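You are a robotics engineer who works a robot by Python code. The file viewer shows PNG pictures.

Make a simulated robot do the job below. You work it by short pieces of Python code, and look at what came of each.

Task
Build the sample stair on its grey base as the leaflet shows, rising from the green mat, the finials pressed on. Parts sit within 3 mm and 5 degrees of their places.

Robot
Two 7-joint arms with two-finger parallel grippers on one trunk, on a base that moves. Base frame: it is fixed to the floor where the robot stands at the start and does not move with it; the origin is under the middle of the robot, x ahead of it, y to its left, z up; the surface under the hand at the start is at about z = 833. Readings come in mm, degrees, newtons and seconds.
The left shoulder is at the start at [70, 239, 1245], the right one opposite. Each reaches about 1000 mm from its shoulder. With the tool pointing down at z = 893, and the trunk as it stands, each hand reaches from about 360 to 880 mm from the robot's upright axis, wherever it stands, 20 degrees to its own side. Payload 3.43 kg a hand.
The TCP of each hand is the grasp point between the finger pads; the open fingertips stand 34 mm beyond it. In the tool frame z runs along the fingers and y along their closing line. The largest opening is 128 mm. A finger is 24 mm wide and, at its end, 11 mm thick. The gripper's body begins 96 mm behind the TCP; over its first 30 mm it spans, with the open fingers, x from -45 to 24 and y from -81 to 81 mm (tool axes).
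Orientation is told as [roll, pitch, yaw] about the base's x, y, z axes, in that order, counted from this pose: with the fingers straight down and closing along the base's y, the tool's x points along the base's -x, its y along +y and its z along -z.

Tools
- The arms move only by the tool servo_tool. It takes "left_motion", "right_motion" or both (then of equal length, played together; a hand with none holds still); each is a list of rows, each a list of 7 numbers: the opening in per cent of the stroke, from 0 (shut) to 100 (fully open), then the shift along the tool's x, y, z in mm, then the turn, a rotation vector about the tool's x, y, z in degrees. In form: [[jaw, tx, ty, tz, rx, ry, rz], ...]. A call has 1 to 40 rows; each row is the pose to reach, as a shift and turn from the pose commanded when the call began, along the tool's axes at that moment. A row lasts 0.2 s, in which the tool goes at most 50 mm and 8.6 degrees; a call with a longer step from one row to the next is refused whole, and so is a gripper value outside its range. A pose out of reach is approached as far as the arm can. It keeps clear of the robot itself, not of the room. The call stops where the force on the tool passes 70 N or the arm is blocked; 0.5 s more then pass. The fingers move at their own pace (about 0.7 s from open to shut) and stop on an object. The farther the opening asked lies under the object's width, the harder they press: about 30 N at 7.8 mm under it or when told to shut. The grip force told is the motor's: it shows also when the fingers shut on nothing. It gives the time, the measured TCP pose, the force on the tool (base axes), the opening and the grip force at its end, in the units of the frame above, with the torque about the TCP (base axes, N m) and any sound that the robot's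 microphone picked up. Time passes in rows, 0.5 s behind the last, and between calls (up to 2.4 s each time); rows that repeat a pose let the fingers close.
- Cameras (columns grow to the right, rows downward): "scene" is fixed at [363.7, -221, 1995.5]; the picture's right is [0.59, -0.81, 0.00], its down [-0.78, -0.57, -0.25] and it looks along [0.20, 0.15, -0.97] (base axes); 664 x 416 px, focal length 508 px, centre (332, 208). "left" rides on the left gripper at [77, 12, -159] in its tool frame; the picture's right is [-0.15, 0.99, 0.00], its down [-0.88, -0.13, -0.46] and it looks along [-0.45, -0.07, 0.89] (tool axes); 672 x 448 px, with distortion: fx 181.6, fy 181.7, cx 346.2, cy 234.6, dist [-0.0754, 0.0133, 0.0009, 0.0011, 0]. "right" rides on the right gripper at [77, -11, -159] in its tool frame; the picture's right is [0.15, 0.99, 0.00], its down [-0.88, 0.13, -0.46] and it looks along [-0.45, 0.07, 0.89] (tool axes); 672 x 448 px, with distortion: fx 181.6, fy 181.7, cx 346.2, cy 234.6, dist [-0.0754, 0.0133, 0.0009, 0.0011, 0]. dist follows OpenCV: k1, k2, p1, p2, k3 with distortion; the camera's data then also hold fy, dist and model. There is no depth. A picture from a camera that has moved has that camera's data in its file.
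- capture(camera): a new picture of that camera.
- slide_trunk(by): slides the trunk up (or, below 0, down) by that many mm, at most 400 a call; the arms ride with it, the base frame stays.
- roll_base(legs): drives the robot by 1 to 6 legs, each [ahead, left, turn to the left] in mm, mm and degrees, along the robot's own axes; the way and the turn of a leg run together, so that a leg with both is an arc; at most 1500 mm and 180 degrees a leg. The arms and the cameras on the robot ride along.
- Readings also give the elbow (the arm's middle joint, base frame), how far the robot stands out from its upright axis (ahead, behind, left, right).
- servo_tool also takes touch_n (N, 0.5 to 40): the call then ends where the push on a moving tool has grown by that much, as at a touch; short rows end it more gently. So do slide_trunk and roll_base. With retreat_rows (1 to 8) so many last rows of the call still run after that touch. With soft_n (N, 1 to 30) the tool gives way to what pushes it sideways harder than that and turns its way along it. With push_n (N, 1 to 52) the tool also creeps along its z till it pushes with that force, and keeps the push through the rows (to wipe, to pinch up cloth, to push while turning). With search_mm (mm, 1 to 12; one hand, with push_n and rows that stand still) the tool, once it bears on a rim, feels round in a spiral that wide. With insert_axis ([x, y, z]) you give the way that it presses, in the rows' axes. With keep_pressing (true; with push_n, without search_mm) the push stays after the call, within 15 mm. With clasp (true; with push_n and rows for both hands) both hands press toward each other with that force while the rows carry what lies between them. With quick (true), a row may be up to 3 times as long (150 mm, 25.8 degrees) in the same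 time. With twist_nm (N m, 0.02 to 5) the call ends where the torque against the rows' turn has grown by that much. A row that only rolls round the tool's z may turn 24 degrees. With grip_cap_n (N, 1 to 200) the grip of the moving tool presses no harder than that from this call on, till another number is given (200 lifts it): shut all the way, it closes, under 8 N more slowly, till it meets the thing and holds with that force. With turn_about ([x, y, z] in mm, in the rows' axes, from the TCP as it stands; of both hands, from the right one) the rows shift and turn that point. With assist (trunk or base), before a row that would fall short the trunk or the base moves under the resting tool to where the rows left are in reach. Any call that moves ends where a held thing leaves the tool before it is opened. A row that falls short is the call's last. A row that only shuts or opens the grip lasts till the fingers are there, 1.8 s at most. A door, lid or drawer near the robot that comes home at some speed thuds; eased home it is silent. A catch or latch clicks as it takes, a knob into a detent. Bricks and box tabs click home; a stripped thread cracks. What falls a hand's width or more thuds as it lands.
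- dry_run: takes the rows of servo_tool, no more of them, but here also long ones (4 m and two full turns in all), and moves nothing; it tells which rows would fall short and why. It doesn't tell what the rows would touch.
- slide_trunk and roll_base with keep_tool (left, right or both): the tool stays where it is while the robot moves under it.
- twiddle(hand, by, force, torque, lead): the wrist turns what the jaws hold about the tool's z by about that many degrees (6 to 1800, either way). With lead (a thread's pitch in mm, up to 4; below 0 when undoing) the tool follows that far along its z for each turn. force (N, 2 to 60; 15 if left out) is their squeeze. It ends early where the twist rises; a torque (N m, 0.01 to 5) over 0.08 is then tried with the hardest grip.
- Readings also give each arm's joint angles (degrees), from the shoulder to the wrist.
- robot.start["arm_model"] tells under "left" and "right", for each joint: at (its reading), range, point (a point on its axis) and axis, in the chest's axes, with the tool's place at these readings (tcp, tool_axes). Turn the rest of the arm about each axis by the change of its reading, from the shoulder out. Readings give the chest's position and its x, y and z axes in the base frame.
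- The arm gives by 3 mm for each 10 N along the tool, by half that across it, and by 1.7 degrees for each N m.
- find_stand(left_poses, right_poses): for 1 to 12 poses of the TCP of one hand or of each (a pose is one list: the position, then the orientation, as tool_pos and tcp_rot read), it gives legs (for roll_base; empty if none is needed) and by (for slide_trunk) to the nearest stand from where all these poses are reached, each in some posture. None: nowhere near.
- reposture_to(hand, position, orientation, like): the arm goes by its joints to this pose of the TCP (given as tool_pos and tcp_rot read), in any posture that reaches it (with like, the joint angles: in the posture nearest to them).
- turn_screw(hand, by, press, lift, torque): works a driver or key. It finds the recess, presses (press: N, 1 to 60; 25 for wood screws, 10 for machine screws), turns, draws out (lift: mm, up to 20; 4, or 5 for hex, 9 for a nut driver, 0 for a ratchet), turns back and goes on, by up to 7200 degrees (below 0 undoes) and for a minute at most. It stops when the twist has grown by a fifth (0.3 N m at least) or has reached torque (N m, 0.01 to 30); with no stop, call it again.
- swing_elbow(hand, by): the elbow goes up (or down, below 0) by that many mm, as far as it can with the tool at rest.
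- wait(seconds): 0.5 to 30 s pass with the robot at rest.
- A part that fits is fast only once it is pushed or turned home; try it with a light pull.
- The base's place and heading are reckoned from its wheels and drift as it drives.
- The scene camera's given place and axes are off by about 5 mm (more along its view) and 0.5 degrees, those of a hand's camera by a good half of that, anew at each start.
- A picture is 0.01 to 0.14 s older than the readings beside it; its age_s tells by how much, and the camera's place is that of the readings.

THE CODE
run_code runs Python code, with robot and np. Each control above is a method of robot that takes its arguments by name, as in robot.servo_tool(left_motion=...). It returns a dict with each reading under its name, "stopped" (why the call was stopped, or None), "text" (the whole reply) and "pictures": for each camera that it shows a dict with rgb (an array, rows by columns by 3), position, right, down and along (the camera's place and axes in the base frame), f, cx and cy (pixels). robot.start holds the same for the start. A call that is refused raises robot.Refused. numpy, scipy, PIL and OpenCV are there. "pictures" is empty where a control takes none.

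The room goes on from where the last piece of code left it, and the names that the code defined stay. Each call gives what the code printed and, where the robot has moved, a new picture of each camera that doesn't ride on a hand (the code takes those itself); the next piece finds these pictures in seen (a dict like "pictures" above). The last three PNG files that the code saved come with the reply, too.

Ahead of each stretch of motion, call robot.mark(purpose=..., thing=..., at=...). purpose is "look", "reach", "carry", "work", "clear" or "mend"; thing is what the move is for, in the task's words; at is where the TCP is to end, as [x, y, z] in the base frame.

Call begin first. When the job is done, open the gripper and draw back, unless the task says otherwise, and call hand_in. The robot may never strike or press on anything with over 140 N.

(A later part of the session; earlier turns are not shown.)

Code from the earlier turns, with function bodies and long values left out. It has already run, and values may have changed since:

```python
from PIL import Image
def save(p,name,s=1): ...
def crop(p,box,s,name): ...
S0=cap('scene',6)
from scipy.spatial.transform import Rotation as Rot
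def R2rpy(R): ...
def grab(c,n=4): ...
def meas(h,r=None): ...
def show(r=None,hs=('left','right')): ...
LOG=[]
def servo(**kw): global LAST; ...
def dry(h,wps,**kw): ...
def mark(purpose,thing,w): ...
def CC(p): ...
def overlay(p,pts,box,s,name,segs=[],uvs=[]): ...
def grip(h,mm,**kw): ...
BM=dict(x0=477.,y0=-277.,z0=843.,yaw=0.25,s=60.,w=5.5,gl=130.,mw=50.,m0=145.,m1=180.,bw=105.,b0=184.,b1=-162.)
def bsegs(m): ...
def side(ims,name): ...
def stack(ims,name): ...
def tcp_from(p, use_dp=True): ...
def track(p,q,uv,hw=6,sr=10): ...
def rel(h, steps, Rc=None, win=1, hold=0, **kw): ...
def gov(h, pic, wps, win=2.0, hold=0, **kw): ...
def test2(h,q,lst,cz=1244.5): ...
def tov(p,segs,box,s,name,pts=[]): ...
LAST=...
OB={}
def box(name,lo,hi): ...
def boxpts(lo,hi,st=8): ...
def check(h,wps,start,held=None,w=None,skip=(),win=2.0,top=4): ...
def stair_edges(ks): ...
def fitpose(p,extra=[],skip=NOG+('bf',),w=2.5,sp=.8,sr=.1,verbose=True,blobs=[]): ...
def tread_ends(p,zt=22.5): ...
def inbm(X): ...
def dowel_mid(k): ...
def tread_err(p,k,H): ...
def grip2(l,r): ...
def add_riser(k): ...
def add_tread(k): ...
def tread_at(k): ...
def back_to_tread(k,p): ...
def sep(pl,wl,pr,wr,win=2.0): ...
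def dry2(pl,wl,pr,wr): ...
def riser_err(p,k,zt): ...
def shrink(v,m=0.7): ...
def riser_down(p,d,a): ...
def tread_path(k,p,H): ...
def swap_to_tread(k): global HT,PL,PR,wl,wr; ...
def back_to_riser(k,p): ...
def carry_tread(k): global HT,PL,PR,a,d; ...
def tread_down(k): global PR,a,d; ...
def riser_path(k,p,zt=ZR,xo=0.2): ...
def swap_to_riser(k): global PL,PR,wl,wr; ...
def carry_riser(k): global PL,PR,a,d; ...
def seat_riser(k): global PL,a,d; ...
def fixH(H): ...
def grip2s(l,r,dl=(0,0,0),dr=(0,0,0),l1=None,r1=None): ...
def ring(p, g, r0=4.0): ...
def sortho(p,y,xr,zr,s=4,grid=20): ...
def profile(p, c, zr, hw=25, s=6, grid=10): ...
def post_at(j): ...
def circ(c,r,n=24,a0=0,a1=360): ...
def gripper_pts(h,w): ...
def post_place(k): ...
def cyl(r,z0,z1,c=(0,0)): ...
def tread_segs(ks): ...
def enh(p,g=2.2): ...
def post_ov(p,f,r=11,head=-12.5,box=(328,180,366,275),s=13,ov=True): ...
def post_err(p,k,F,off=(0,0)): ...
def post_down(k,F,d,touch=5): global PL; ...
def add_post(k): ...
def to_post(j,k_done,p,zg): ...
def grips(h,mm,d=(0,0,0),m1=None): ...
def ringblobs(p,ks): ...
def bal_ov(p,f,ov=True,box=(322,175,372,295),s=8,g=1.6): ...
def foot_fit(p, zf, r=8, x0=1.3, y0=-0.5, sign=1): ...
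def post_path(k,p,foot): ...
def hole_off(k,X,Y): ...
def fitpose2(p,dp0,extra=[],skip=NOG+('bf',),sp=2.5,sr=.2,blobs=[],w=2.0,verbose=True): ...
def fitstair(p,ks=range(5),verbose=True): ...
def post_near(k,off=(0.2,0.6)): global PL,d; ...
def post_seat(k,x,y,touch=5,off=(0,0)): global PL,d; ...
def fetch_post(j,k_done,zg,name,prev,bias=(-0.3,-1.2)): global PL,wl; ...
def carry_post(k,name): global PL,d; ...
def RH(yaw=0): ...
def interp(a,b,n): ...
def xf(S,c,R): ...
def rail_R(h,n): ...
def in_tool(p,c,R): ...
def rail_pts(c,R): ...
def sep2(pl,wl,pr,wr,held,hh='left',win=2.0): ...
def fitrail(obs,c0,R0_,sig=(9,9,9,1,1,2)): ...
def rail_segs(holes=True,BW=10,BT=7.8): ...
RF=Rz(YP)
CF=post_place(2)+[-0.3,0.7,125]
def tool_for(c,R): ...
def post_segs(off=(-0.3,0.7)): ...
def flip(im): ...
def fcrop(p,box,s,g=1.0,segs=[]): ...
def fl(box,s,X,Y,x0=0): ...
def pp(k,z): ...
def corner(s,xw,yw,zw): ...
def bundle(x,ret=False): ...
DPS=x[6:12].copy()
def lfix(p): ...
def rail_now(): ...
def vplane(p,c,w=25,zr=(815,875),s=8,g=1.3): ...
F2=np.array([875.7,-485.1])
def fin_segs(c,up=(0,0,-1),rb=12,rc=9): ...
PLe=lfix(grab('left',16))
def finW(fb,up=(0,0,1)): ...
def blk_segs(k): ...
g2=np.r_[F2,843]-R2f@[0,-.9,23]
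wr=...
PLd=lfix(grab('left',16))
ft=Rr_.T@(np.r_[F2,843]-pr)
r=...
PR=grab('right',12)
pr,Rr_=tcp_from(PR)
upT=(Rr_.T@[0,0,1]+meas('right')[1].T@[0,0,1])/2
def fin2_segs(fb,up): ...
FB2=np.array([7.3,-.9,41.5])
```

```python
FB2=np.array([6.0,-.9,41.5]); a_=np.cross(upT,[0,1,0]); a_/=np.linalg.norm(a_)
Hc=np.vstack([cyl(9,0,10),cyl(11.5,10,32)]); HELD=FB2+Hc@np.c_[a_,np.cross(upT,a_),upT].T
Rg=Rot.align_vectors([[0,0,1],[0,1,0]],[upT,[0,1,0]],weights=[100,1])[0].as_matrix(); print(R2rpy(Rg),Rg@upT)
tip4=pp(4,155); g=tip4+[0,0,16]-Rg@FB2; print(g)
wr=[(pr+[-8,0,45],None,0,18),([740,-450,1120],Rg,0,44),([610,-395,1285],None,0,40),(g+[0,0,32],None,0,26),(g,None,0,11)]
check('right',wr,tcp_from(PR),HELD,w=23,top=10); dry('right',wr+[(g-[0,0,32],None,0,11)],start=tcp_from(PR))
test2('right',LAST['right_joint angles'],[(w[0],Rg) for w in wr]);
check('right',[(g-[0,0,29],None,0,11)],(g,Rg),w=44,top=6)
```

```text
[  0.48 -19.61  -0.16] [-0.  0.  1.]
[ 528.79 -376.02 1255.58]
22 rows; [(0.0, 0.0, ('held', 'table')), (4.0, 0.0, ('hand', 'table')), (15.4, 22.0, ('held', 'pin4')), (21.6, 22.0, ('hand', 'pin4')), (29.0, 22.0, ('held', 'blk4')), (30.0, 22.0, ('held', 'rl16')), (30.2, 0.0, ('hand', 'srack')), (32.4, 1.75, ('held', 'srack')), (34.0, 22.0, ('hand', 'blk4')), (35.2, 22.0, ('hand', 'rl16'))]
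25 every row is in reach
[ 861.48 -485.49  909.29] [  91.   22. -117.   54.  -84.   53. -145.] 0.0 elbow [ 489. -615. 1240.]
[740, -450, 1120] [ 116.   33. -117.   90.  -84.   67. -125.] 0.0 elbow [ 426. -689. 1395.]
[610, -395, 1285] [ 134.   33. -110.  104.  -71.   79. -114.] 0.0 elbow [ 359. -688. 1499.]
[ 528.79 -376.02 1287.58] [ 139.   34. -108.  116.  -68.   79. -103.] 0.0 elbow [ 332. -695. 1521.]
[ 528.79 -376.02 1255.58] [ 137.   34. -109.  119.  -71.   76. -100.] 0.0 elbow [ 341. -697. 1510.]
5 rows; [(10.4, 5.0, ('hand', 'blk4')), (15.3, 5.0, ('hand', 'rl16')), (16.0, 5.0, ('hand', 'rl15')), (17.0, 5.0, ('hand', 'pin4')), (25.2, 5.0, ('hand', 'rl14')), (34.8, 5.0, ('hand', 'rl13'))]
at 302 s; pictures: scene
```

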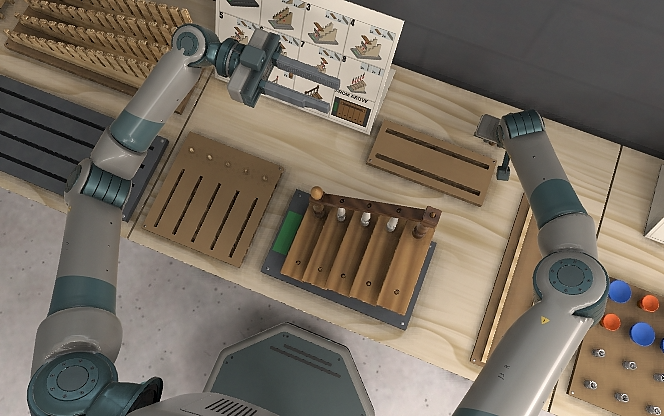

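```python
PLe=lfix(grab('left',20))
mark('carry','second finial',g); gov('right',PR,wr)
PR=grab('right',12); PL=lfix(grab('left',20)); SS=grab('scene',12); SS['dp']=DPS
save(PR,'c.png',2)
pr,Rr_=tcp_from(PR); fb=pr+Rr_@FB2; print(pr,R2rpy(Rr_),'bottom - tip',fb-tip4)
side([fcrop(PL,(268,165,304,215),15,1.4,segs=fin2_segs(fb,[0,0,1])+blk_segs(4)),fcrop(PL,(268,165,304,215),15,1.4)],'a.png')
side([overlay(enh(PR,1.5),[],(322,160,372,240),11,None,segs=fin2_segs(fb,[0,0,1])+blk_segs(4)),overlay(enh(PR,1.5),[],(322,160,372,240),11,None)],'b.png')
```

```text
right W [ 525.63 -373.14 1253.7 ] [  0.5 -19.7  -0.1] F [-0.07  0.12  0.4 ] T [-0.01  0.   -0.01] w 22.5 g 29.8 q [ 138.   34. -109.  121.  -71.   77.  -99.]
stopped: None | t 307.0 | chest z 1246.7
  > right joints allow a turn about the tool's z of: [290.0, -70.0]
[ 525.38 -371.55 1254.28] [  0.45 -19.68  -0.13] bottom - tip [-3.36  4.45 14.71]
at 307 s; pictures: scene, c.png, a.png, b.png
```

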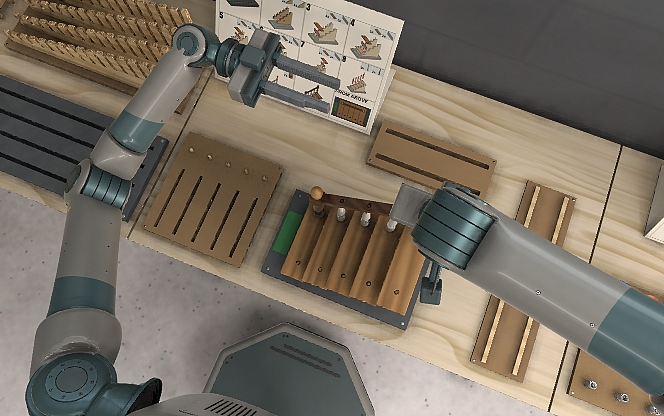

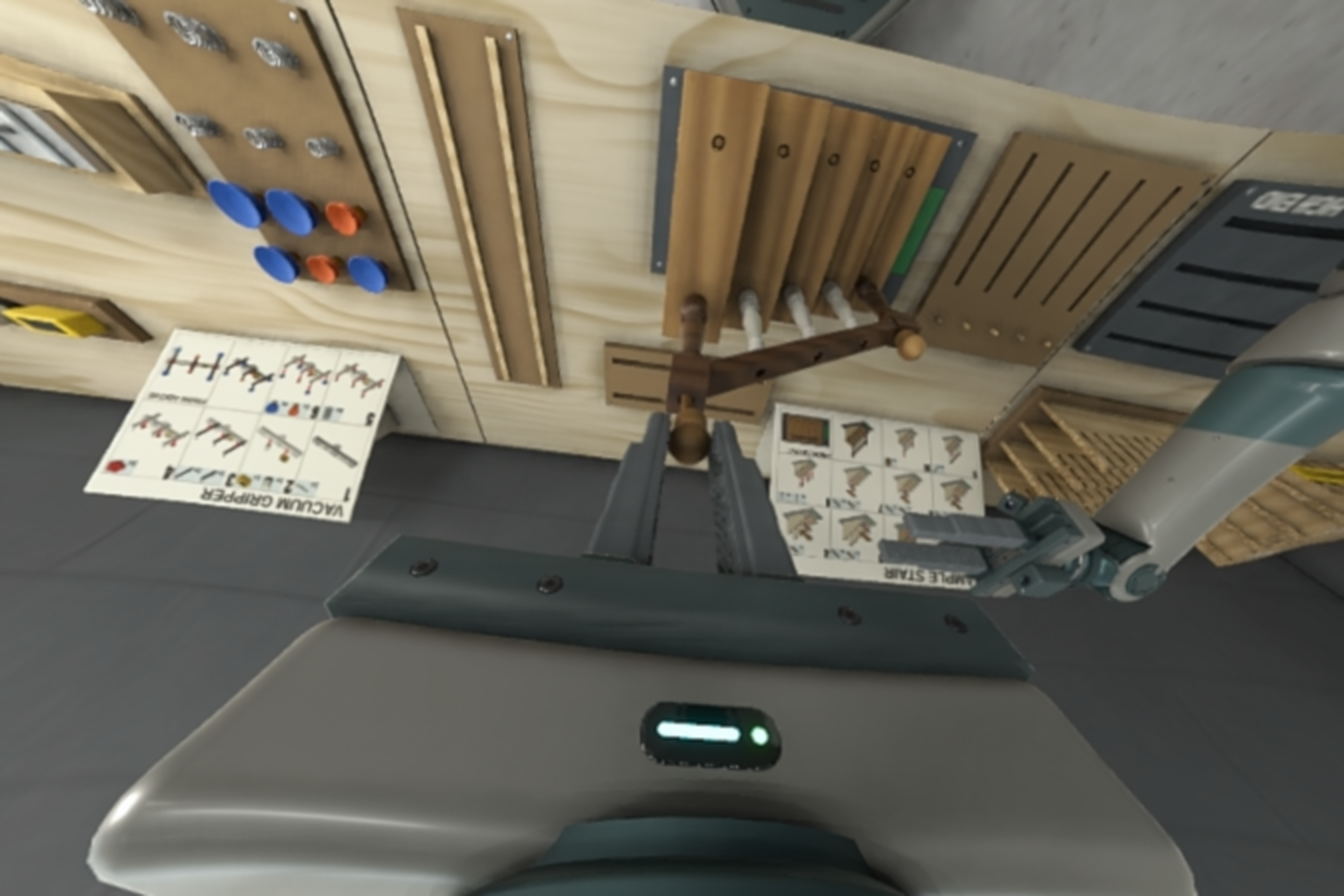

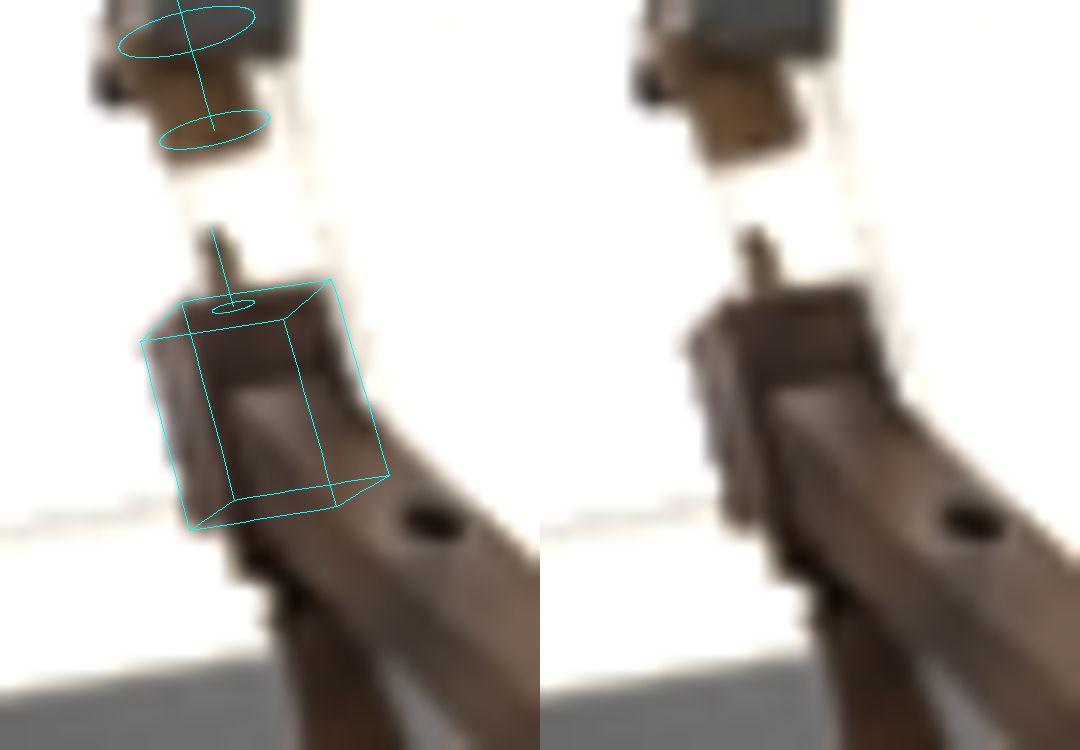

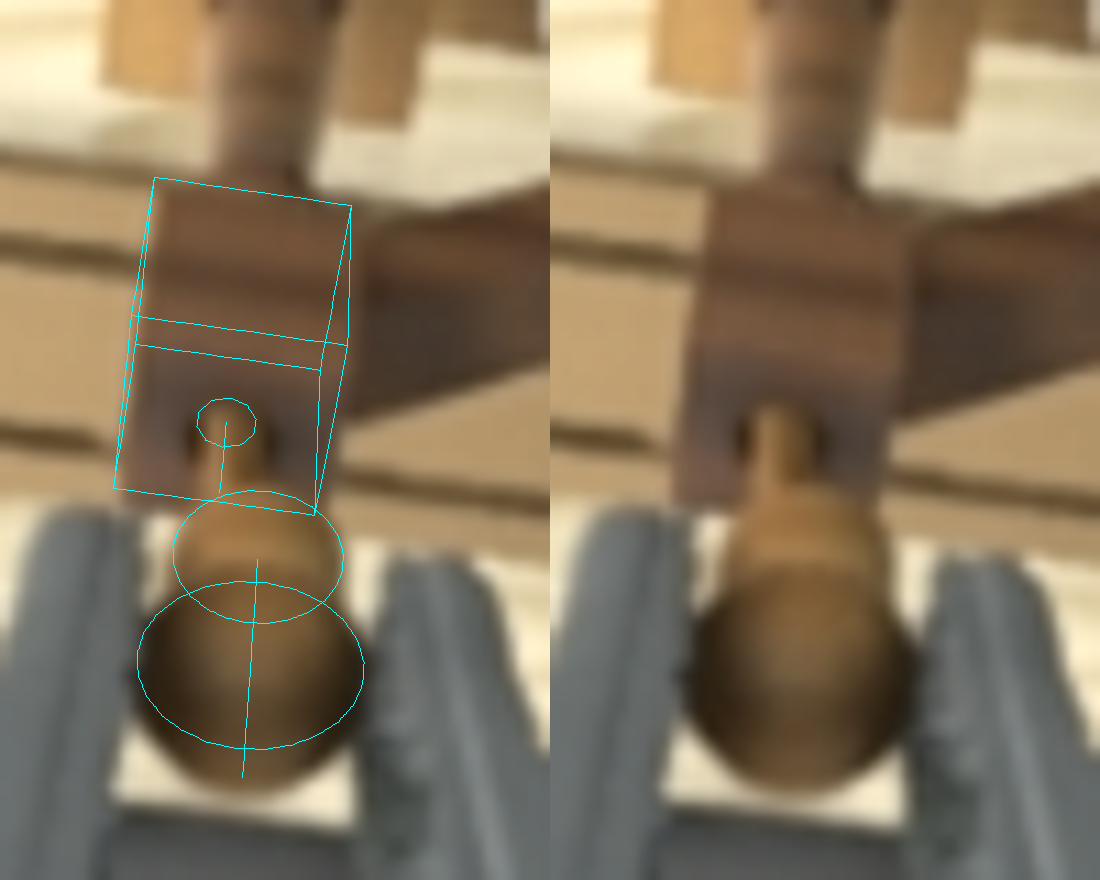

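```python
rel('right',[((3.3,-3.3,-8.5),None,0,3)],Rc=Rr_,touch_n=3)
PRp=PR; PR=grab('right',12); PL=lfix(grab('left',20))
pr,Rr_=tcp_from(PR); fb=pr+Rr_@FB2; print(pr,R2rpy(Rr_),'bottom - tip',fb-tip4)
side([fcrop(PL,(268,165,304,215),15,1.2,segs=fin2_segs(fb,[0,0,1])+blk_segs(4)),fcrop(PL,(268,165,304,215),15,1.2)],'a.png')
side([overlay(enh(PR,1.5),[],(322,160,372,240),11,None,segs=fin2_segs(fb,[0,0,1])+blk_segs(4)),overlay(enh(PR,1.5),[],(322,160,372,240),11,None)],'b.png')
print(track(PRp,PR,(339,183),7,12))
```

```text
right W [ 529.4 -377.4 1245.4] [  0.5 -19.7   0. ] F [-0.22 -0.05  0.4 ] T [-0.    0.02  0.02] w 22.5 g 29.5 q [ 137.   35. -109.  122.  -73.   76.  -99.]
stopped: None | t 308.4 | chest z 1246.7
  > right joints allow a turn about the tool's z of: [290.0, -70.0]
[ 528.03 -375.89 1245.26] [  0.42 -19.58  -0.14] bottom - tip [-0.78  0.1   5.68]
(array([2.6, 1.2]), 0.9697386026382446)
at 308 s; pictures: scene, a.png, b.png
```

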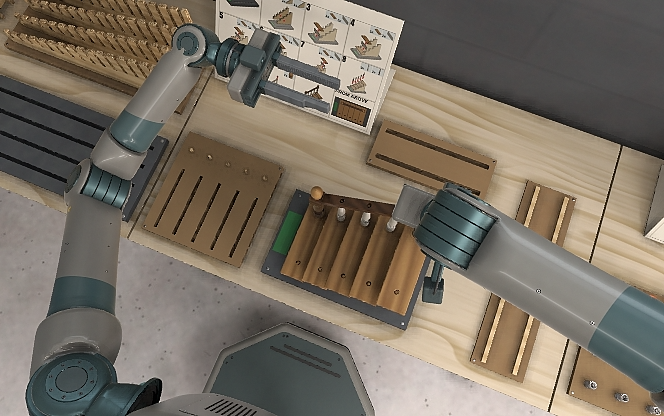

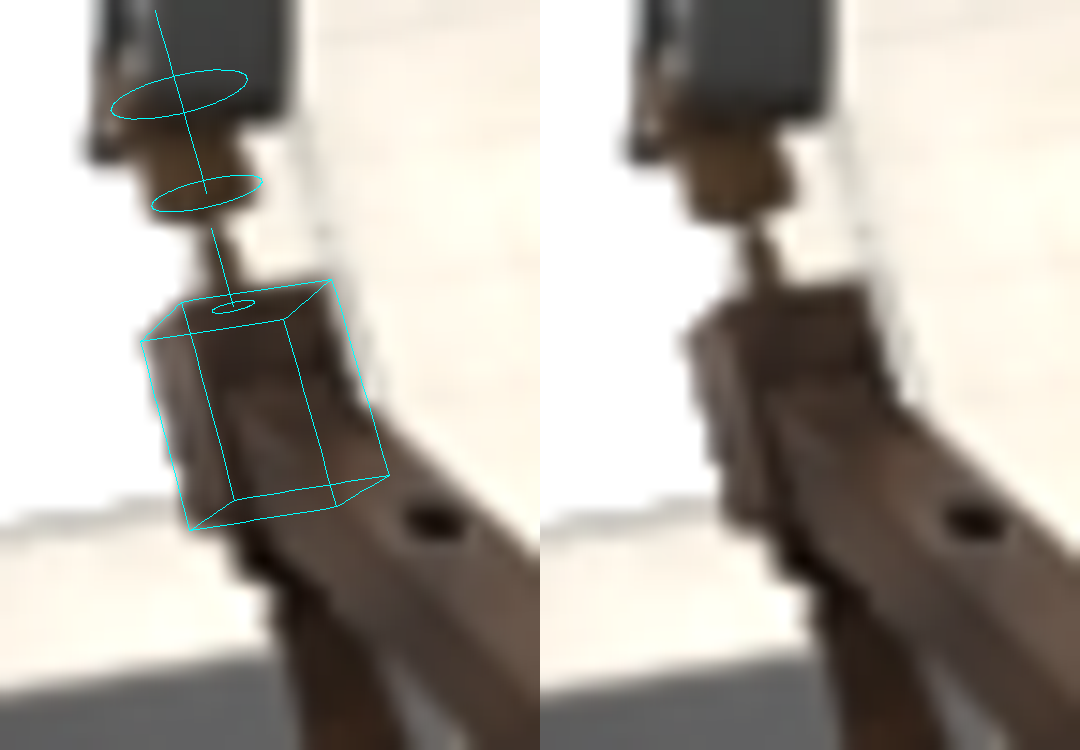

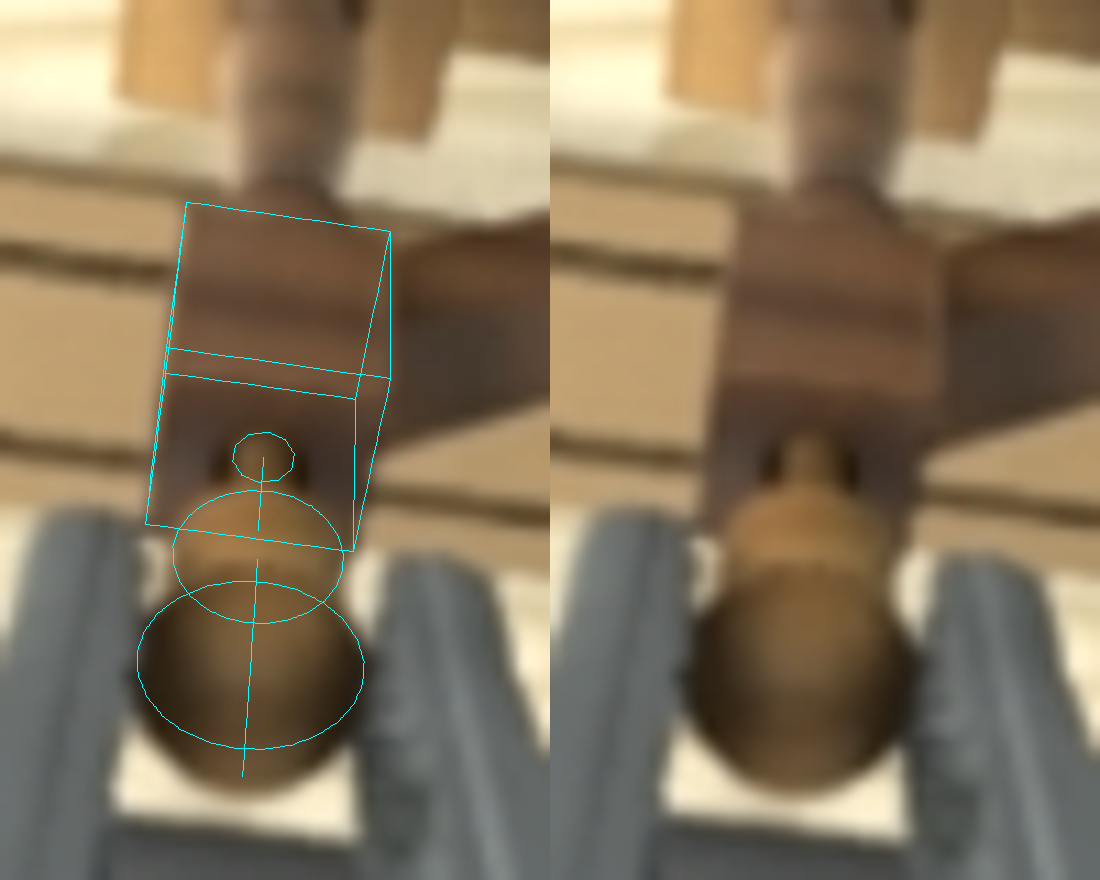

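```python
mark('work','second finial',g-[0,0,29])
rel('right',[((0.4,-0.2,-3),None,0,1.5),((0.4,-0.2,-12),None,0,1.4),((0.4,-0.2,-23),None,0,1.6)],Rc=Rr_,touch_n=13)
PR=grab('right',12); PLa=PL=lfix(grab('left',20))
pr,Rr_=tcp_from(PR); fb=pr+Rr_@FB2; print(pr,R2rpy(Rr_),'bottom - tip',fb-tip4)
side([fcrop(PL,(268,165,304,215),15,1.2,segs=fin2_segs(fb,[0,0,1])+blk_segs(4)),fcrop(PL,(268,165,304,215),15,1.2)],'a.png')
side([overlay(enh(PR,1.5),[],(322,160,372,240),11,None,segs=fin2_segs(fb,[0,0,1])+blk_segs(4)),overlay(enh(PR,1.5),[],(322,160,372,240),11,None)],'b.png')
```

```text
right W [ 529.33 -375.63 1232.3 ] [  0.3 -20.1  -0.1] F [ 1.16 -0.71  2.4 ] T [ 0.03  0.   -0.01] w 22.5 g 30.0 q [ 136.   35. -110.  123.  -74.   75.  -97.]
stopped: stopped in row 16 (right hand): the force on the tool changed by as much as was asked; the commanded pose now lies on the row's line, as far along as the tool got | t 312.1 | chest z 1246.1
  > right joints allow a turn about the tool's z of: [290.0, -70.0]
  > heard: snap
  > stopped in row 16 (right hand): the force on the tool changed by as much as was asked; the commanded pose now lies on the row's line, as far along as the tool got
[ 528.61 -375.45 1230.89] [  0.43 -20.    -0.12] bottom - tip [ 0.11  0.55 -8.63]
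at 312 s; pictures: scene, a.png, b.png
```

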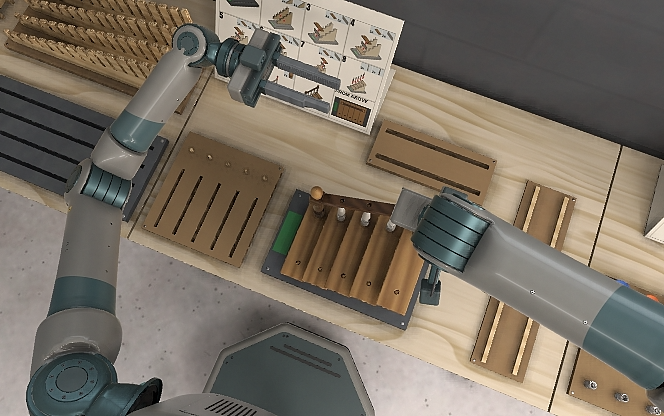

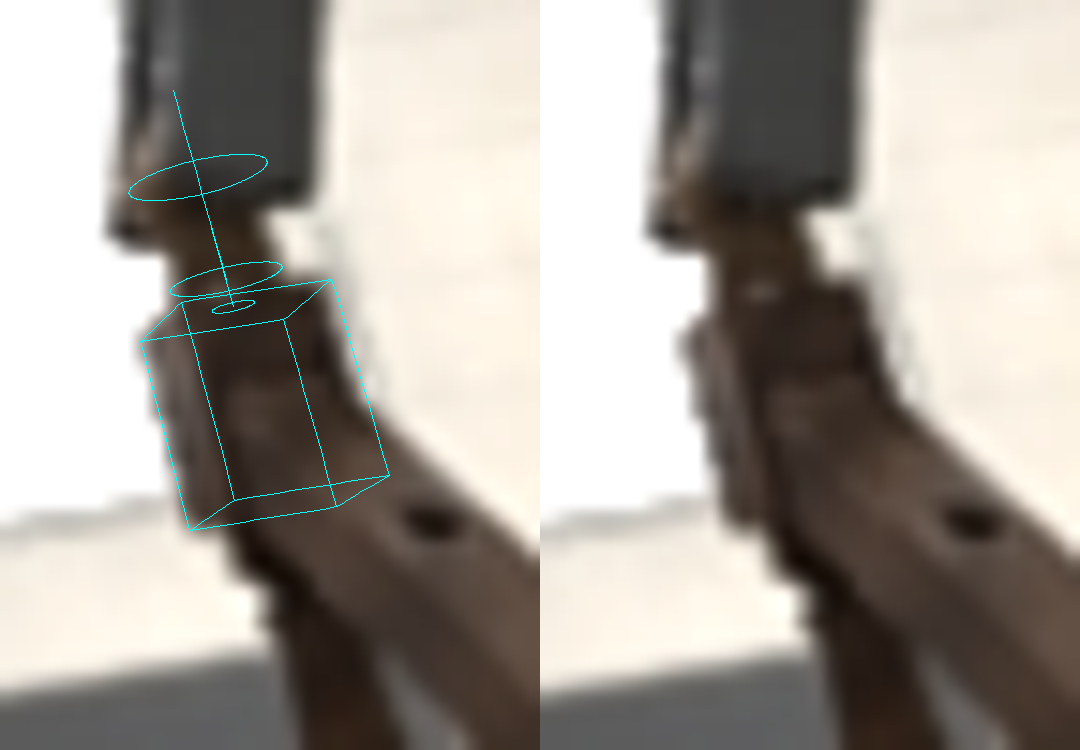

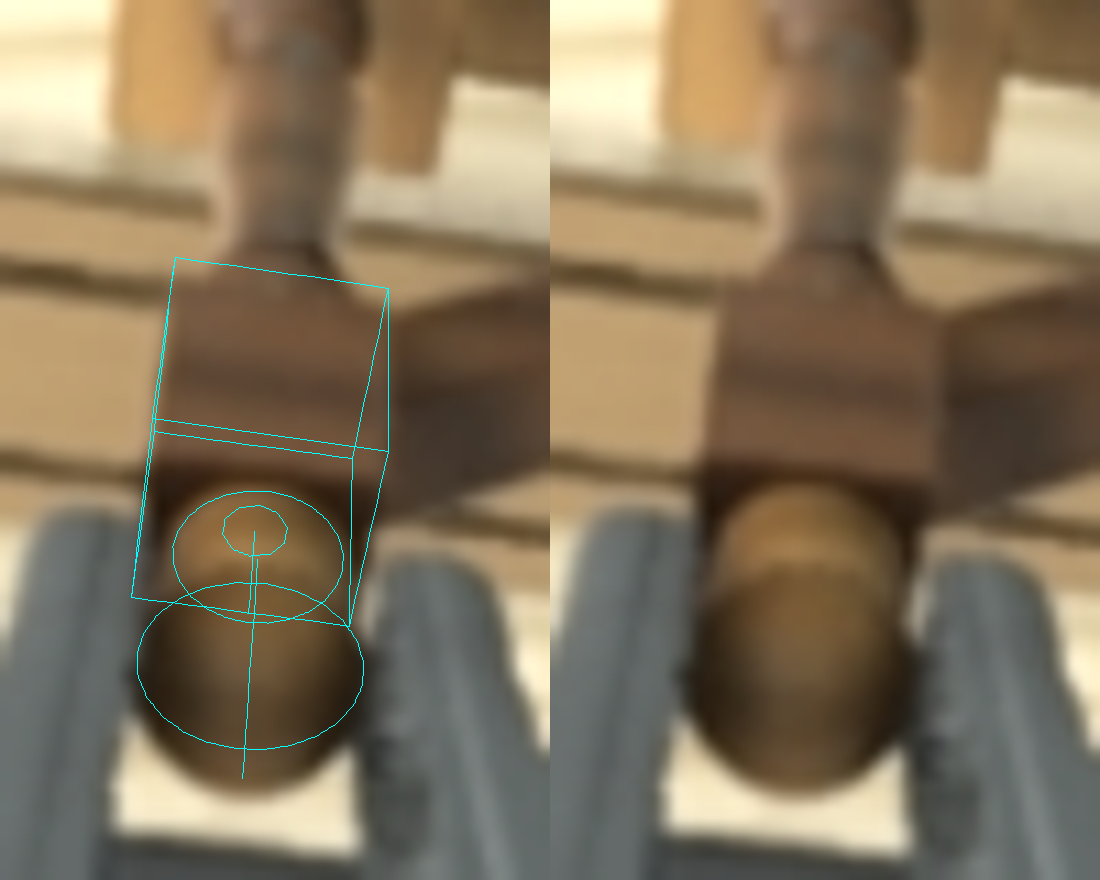

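```python
PRa=PR; z0=meas('right')[0][2]
rel('right',[((0,0,3.5),None,0,1.2)],Rc=Rr_,touch_n=4,hold=2)
PLb=lfix(grab('left',20)); PRb=grab('right',12); print('rose',meas('right')[0][2]-z0)
side([fcrop(PLa,(255,115,304,215),8,1.5),fcrop(PLb,(255,115,304,215),8,1.5)],'a.png')
side([overlay(enh(p,1.5),[],(322,135,382,240),8,None) for p in (PRa,PRb)],'b.png')
for nm,uv in (('block',(292,186)),('newel',(283,163)),('tread',(285,122))): print(nm,track(PLa,PLb,uv,5,4))
for nm,uv in (('block in right cam',(338,188)),('tread in right cam',(335,168))): print(nm,track(PRa,PRb,uv,5,5))
```

```text
right W [ 529.43 -374.41 1234.5 ] [  0.3 -19.9  -0.1] F [-0.58  0.56 -1.7 ] T [ 0.    0.09 -0.02] w 22.5 g 29.7 q [ 136.   35. -110.  123.  -74.   75.  -97.]
stopped: None | t 313.5 | chest z 1246.2
  > right joints allow a turn about the tool's z of: [290.0, -70.0]
rose 2.2000000000000455
block (array([0.2, 0. ]), 0.9956931471824646)
newel (array([0.6, 1.4]), 0.9973304867744446)
tread (array([ 0. , -0.2]), 0.9959128499031067)
block in right cam (array([ 0.6, -0.2]), 0.9852253794670105)
tread in right cam (array([ 0. , -0.8]), 0.9943418502807617)
at 314 s; pictures: scene, a.png, b.png
```

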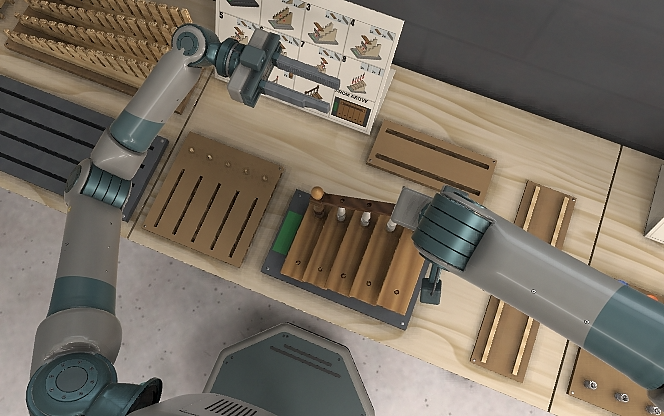

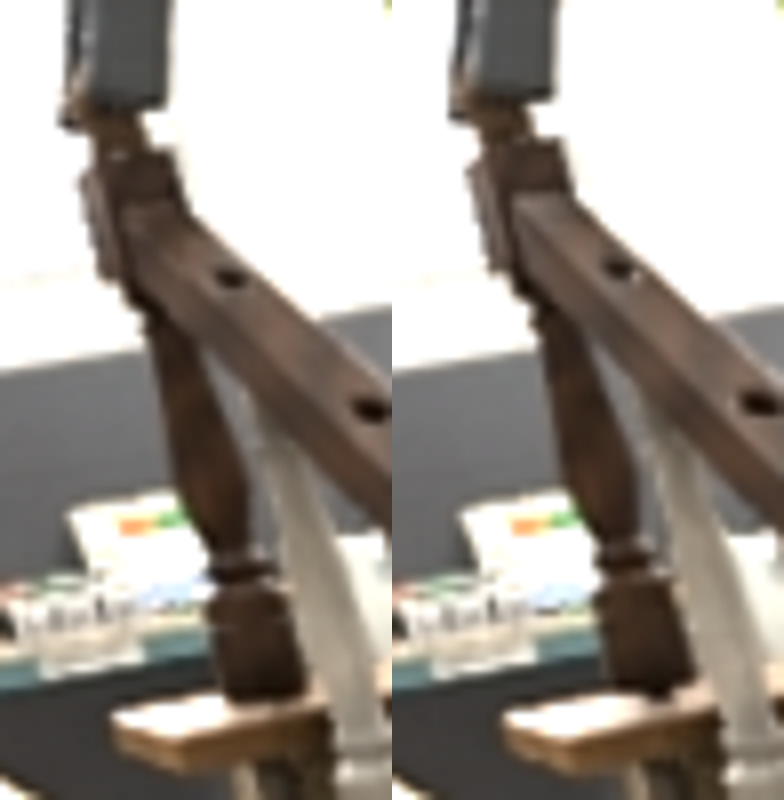

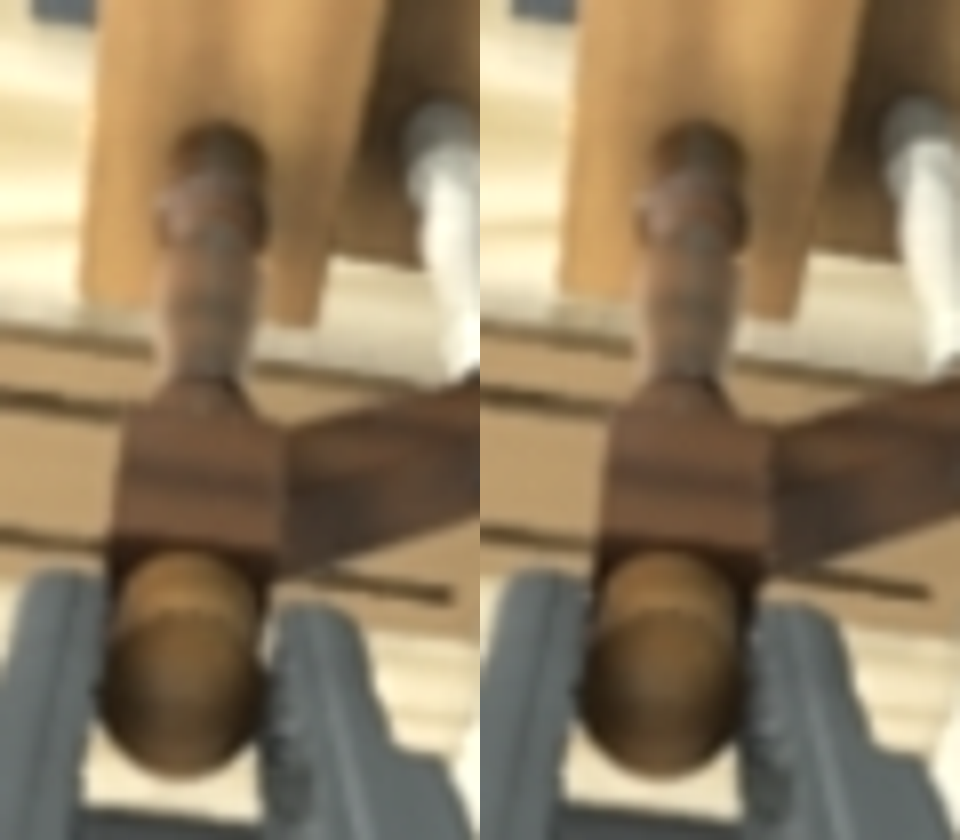

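```python
rel('right',[((0,-0.5,-8),None,0,1.5)],Rc=Rr_,touch_n=8)
box('finB',pp(4,142)-[11.5,11.5,0],pp(4,175)+[11.5,11.5,0])
mark('clear','second finial',[520,-520,1320]); grip('right',48)
PR=grab('right',4); pr,Rr_=tcp_from(PR)
wr=[(pr-66*Rr_[:,2],None,52,18),([520,-520,1320],None,60,32)]
check('right',wr,tcp_from(PR),top=4); gov('right',PR,wr)
PR=grab('right',16); PL=lfix(grab('left',20)); SS=grab('scene',20); SS['dp']=DPS
save(PR,'a.png',2); side([fcrop(PLe,(140,0,320,215),3.8,1.7),fcrop(PL,(140,0,320,215),3.8,1.7)],'b.png'); crop(enh(SS,1.2),(250,170,460,340),6,'c.png')
for nm,uv in (('newel0',(178,66)),('newel4',(283,163)),('tread',(285,122))): print(nm,track(PLe,PL,uv,5,4))
```

```text
right W [ 529.81 -375.75 1231.3 ] [  0.3 -19.9  -0.1] F [ 0.07 -0.12  0.7 ] T [0.01 0.01 0.01] w 22.5 g 29.5 q [ 136.   35. -110.  123.  -74.   75.  -97.]
stopped: stopped in row 7 (right hand): the force on the tool changed by as much as was asked; the commanded pose now lies on the row's line, as far along as the tool got | t 315.5 | chest z 1246.1
  > right joints allow a turn about the tool's z of: [290.0, -70.0]
  > stopped in row 7 (right hand): the force on the tool changed by as much as was asked; the commanded pose now lies on the row's line, as far along as the tool got
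right W [ 529.38 -375.43 1230.3 ] [  0.3 -19.9  -0.1] F [ 0.41 -0.83  1.1 ] T [-0.   -0.01 -0.02] w 47.4 g 0.0 q [ 136.   35. -110.  123.  -75.   75.  -97.]
stopped: None | t 316.1 | chest z 1246.2
  > right joints allow a turn about the tool's z of: [290.0, -70.0]
11 rows; [(12.3, 0.0, ('hand', 'finB')), (14.2, 0.0, ('hand', 'blk4')), (19.0, 0.0, ('hand', 'rl16')), (19.1, 0.0, ('hand', 'rl15'))]
right W [ 519.46 -518.99 1321.5 ] [  0.4 -19.8  -0.2] F [-0.1   0.02 -0.5 ] T [-0.02  0.01 -0.02] w 59.5 g 0.0 q [ 144.   52. -108.  117.  -68.   89. -118.]
stopped: None | t 319.9 | chest z 1245.9
  > right joints allow a turn about the tool's z of: [300.0, -50.0]
newel0 (array([-0.4, -0.2]), 0.8989520072937012)
newel4 (array([ 0. , -0.8]), 0.998659074306488)
tread (array([0., 0.]), 0.9989372491836548)
at 320 s; pictures: scene, a.png, b.png, c.png
```

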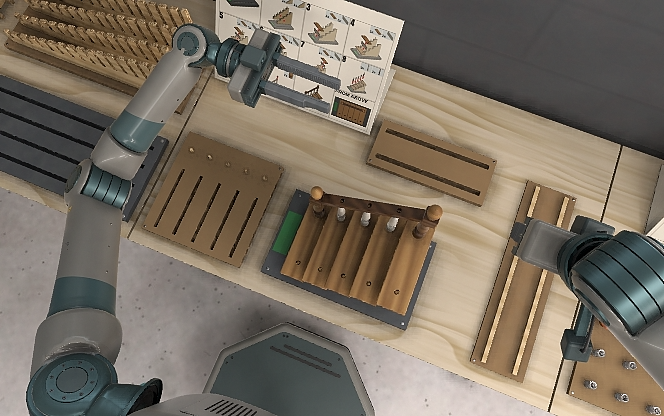

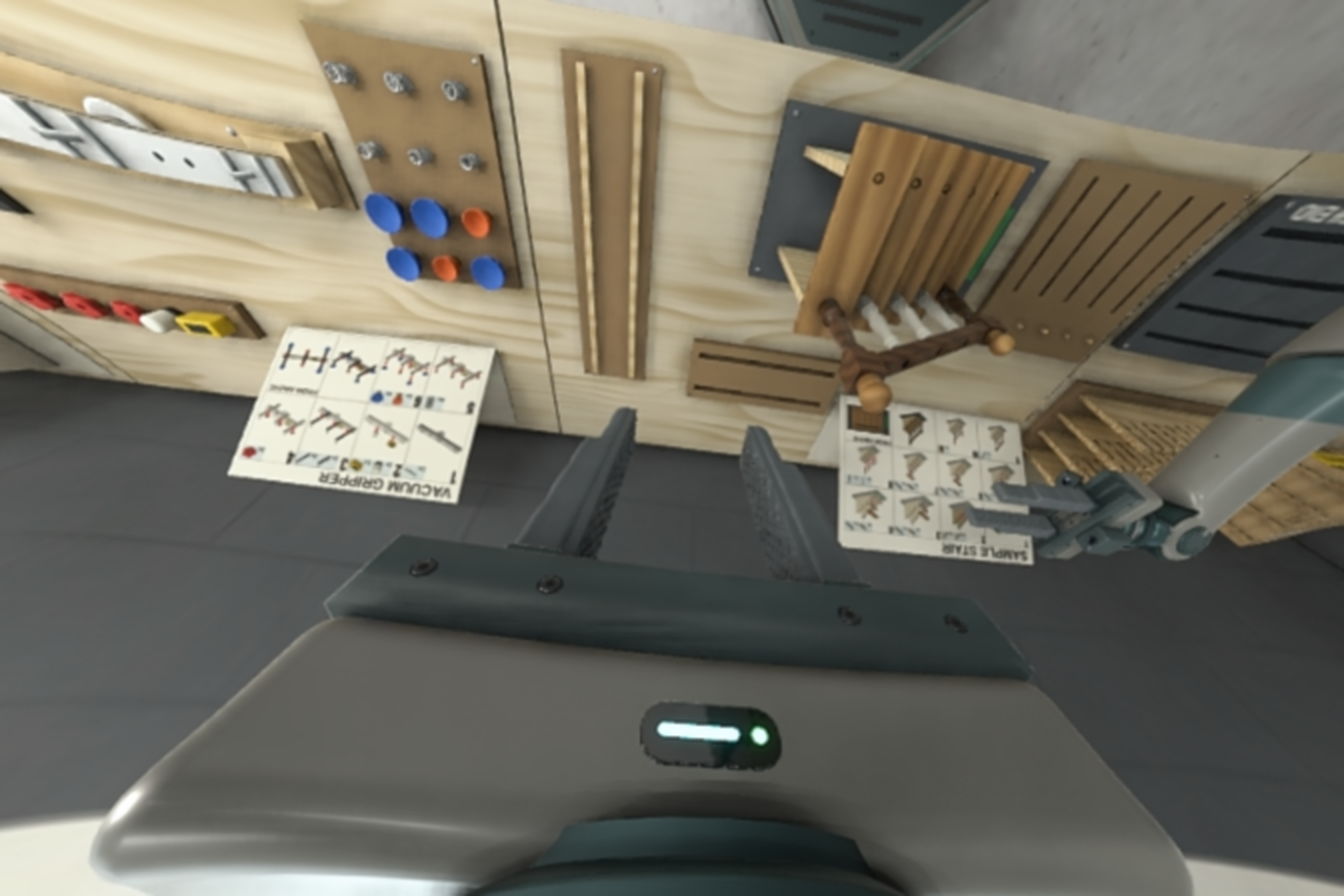

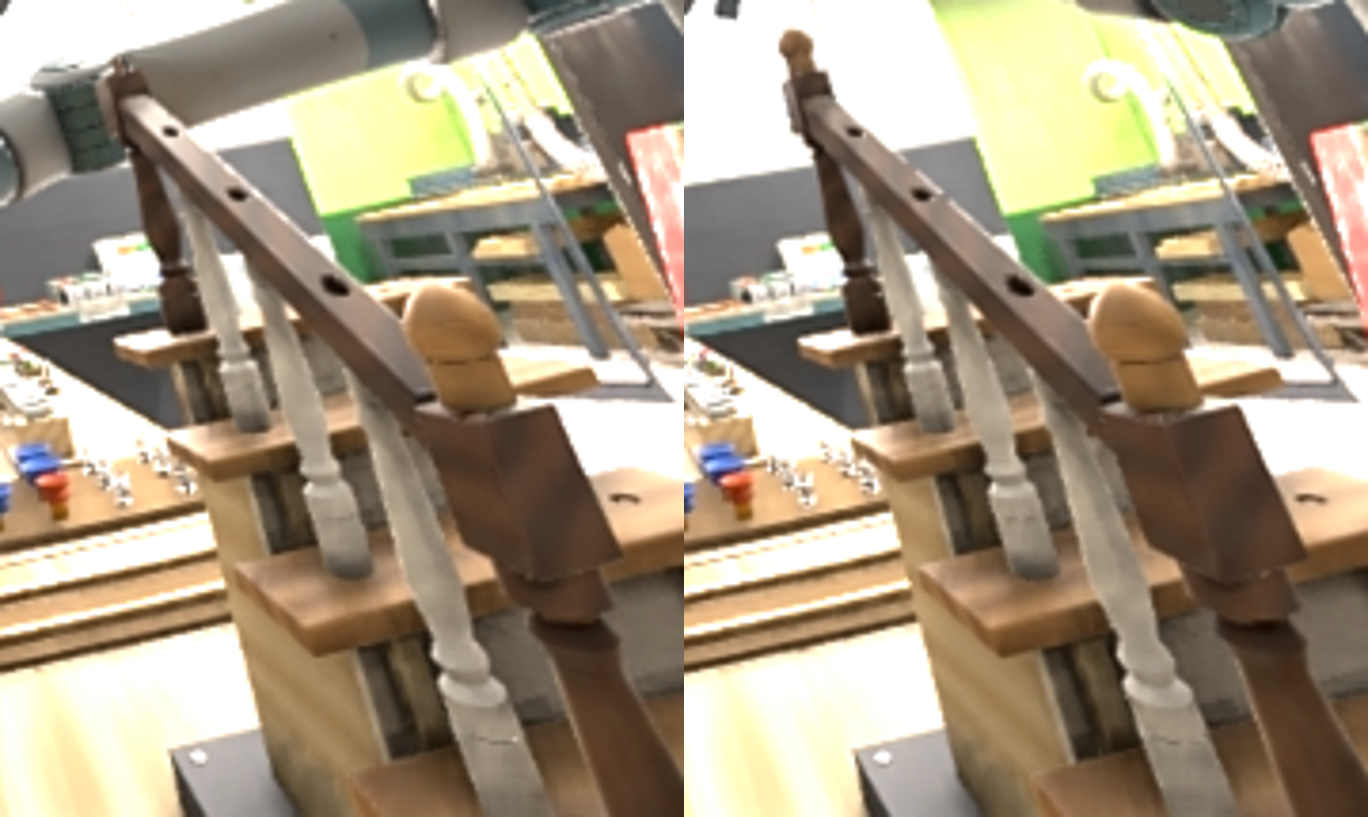

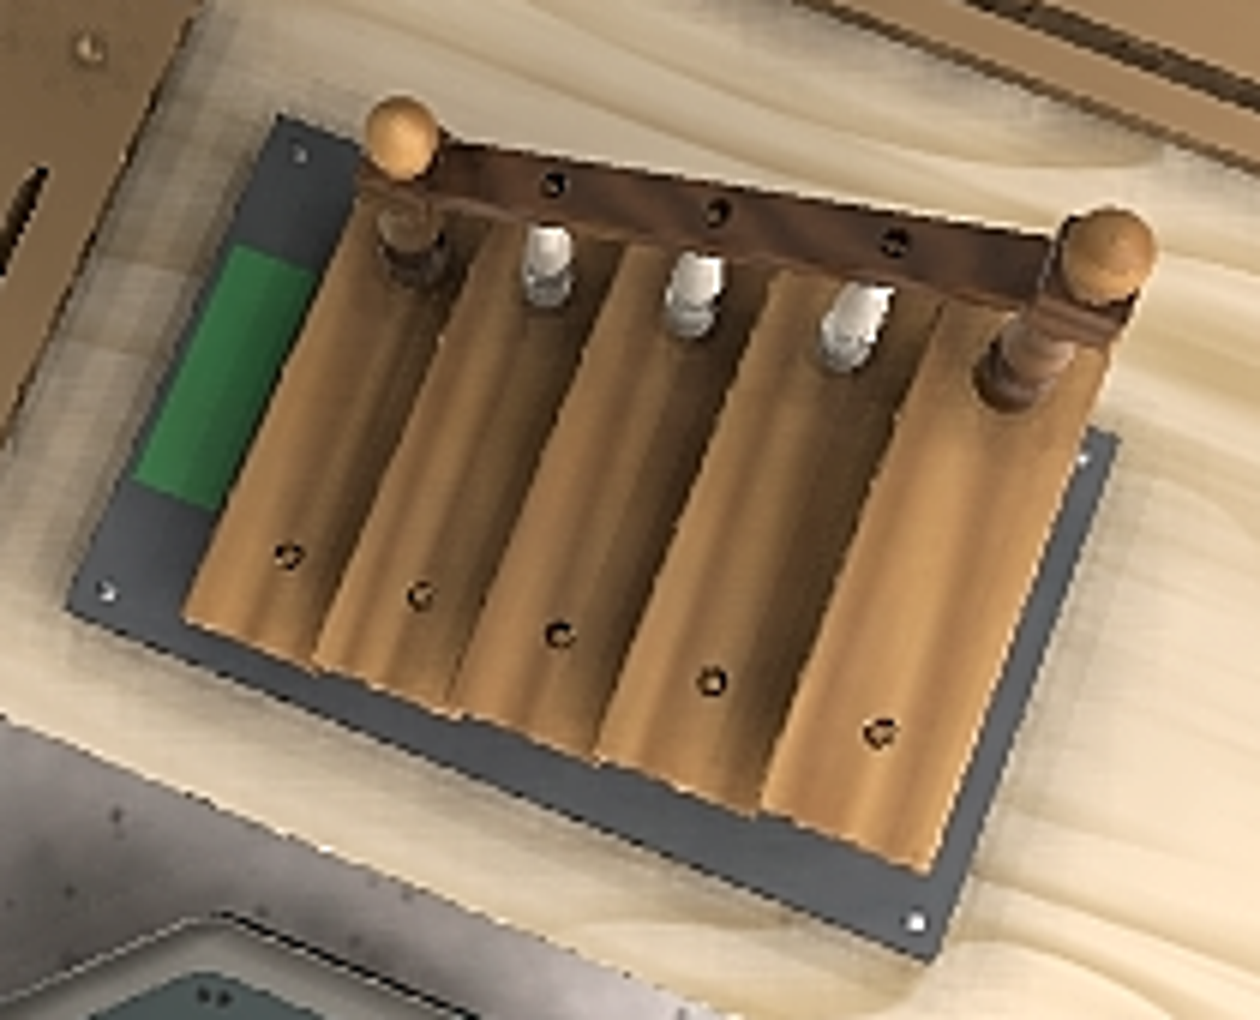

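```python
M=tread_segs(range(5))+xf(rail_segs(),CF+[0,0,1.5],RF)+fin2_segs(pp(0,143.5),[0,0,1])+fin2_segs(pp(4,143.5),[0,0,1])
overlay(enh(SS,1.2),[],(250,170,460,340),6,'a.png',segs=M+[s[:2] for kk,s in bsegs(BM).items() if kk[0] in 'mb'])
M2=[s for k in range(5) for s in tread_segs([k])[:4]]+xf(rail_segs(False),CF+[0,0,1.5],RF)+fin2_segs(pp(0,143.5),[0,0,1])+fin2_segs(pp(4,143.5),[0,0,1])+[s for k in range(5) for s in circ(pp(k,0),11 if k in (0,4) else 8,16)]
fcrop(PL,(100,0,320,215),5,1.7,segs=M2).save('b.png')
stack([Image.fromarray(S0['rgb']).resize((996,624),Image.LANCZOS),Image.fromarray(SS['rgb']).resize((996,624),Image.LANCZOS)],'c.png')
print([ (l['t'],[x for x in l['text'].split('\n') if 'heard' in x]) for l in LOG if 'heard' in l['text']])
```

```text
[(286.0, ['heard: snap']), (312.1, ['heard: snap'])]
at 320 s; pictures: a.png, b.png, c.png
```

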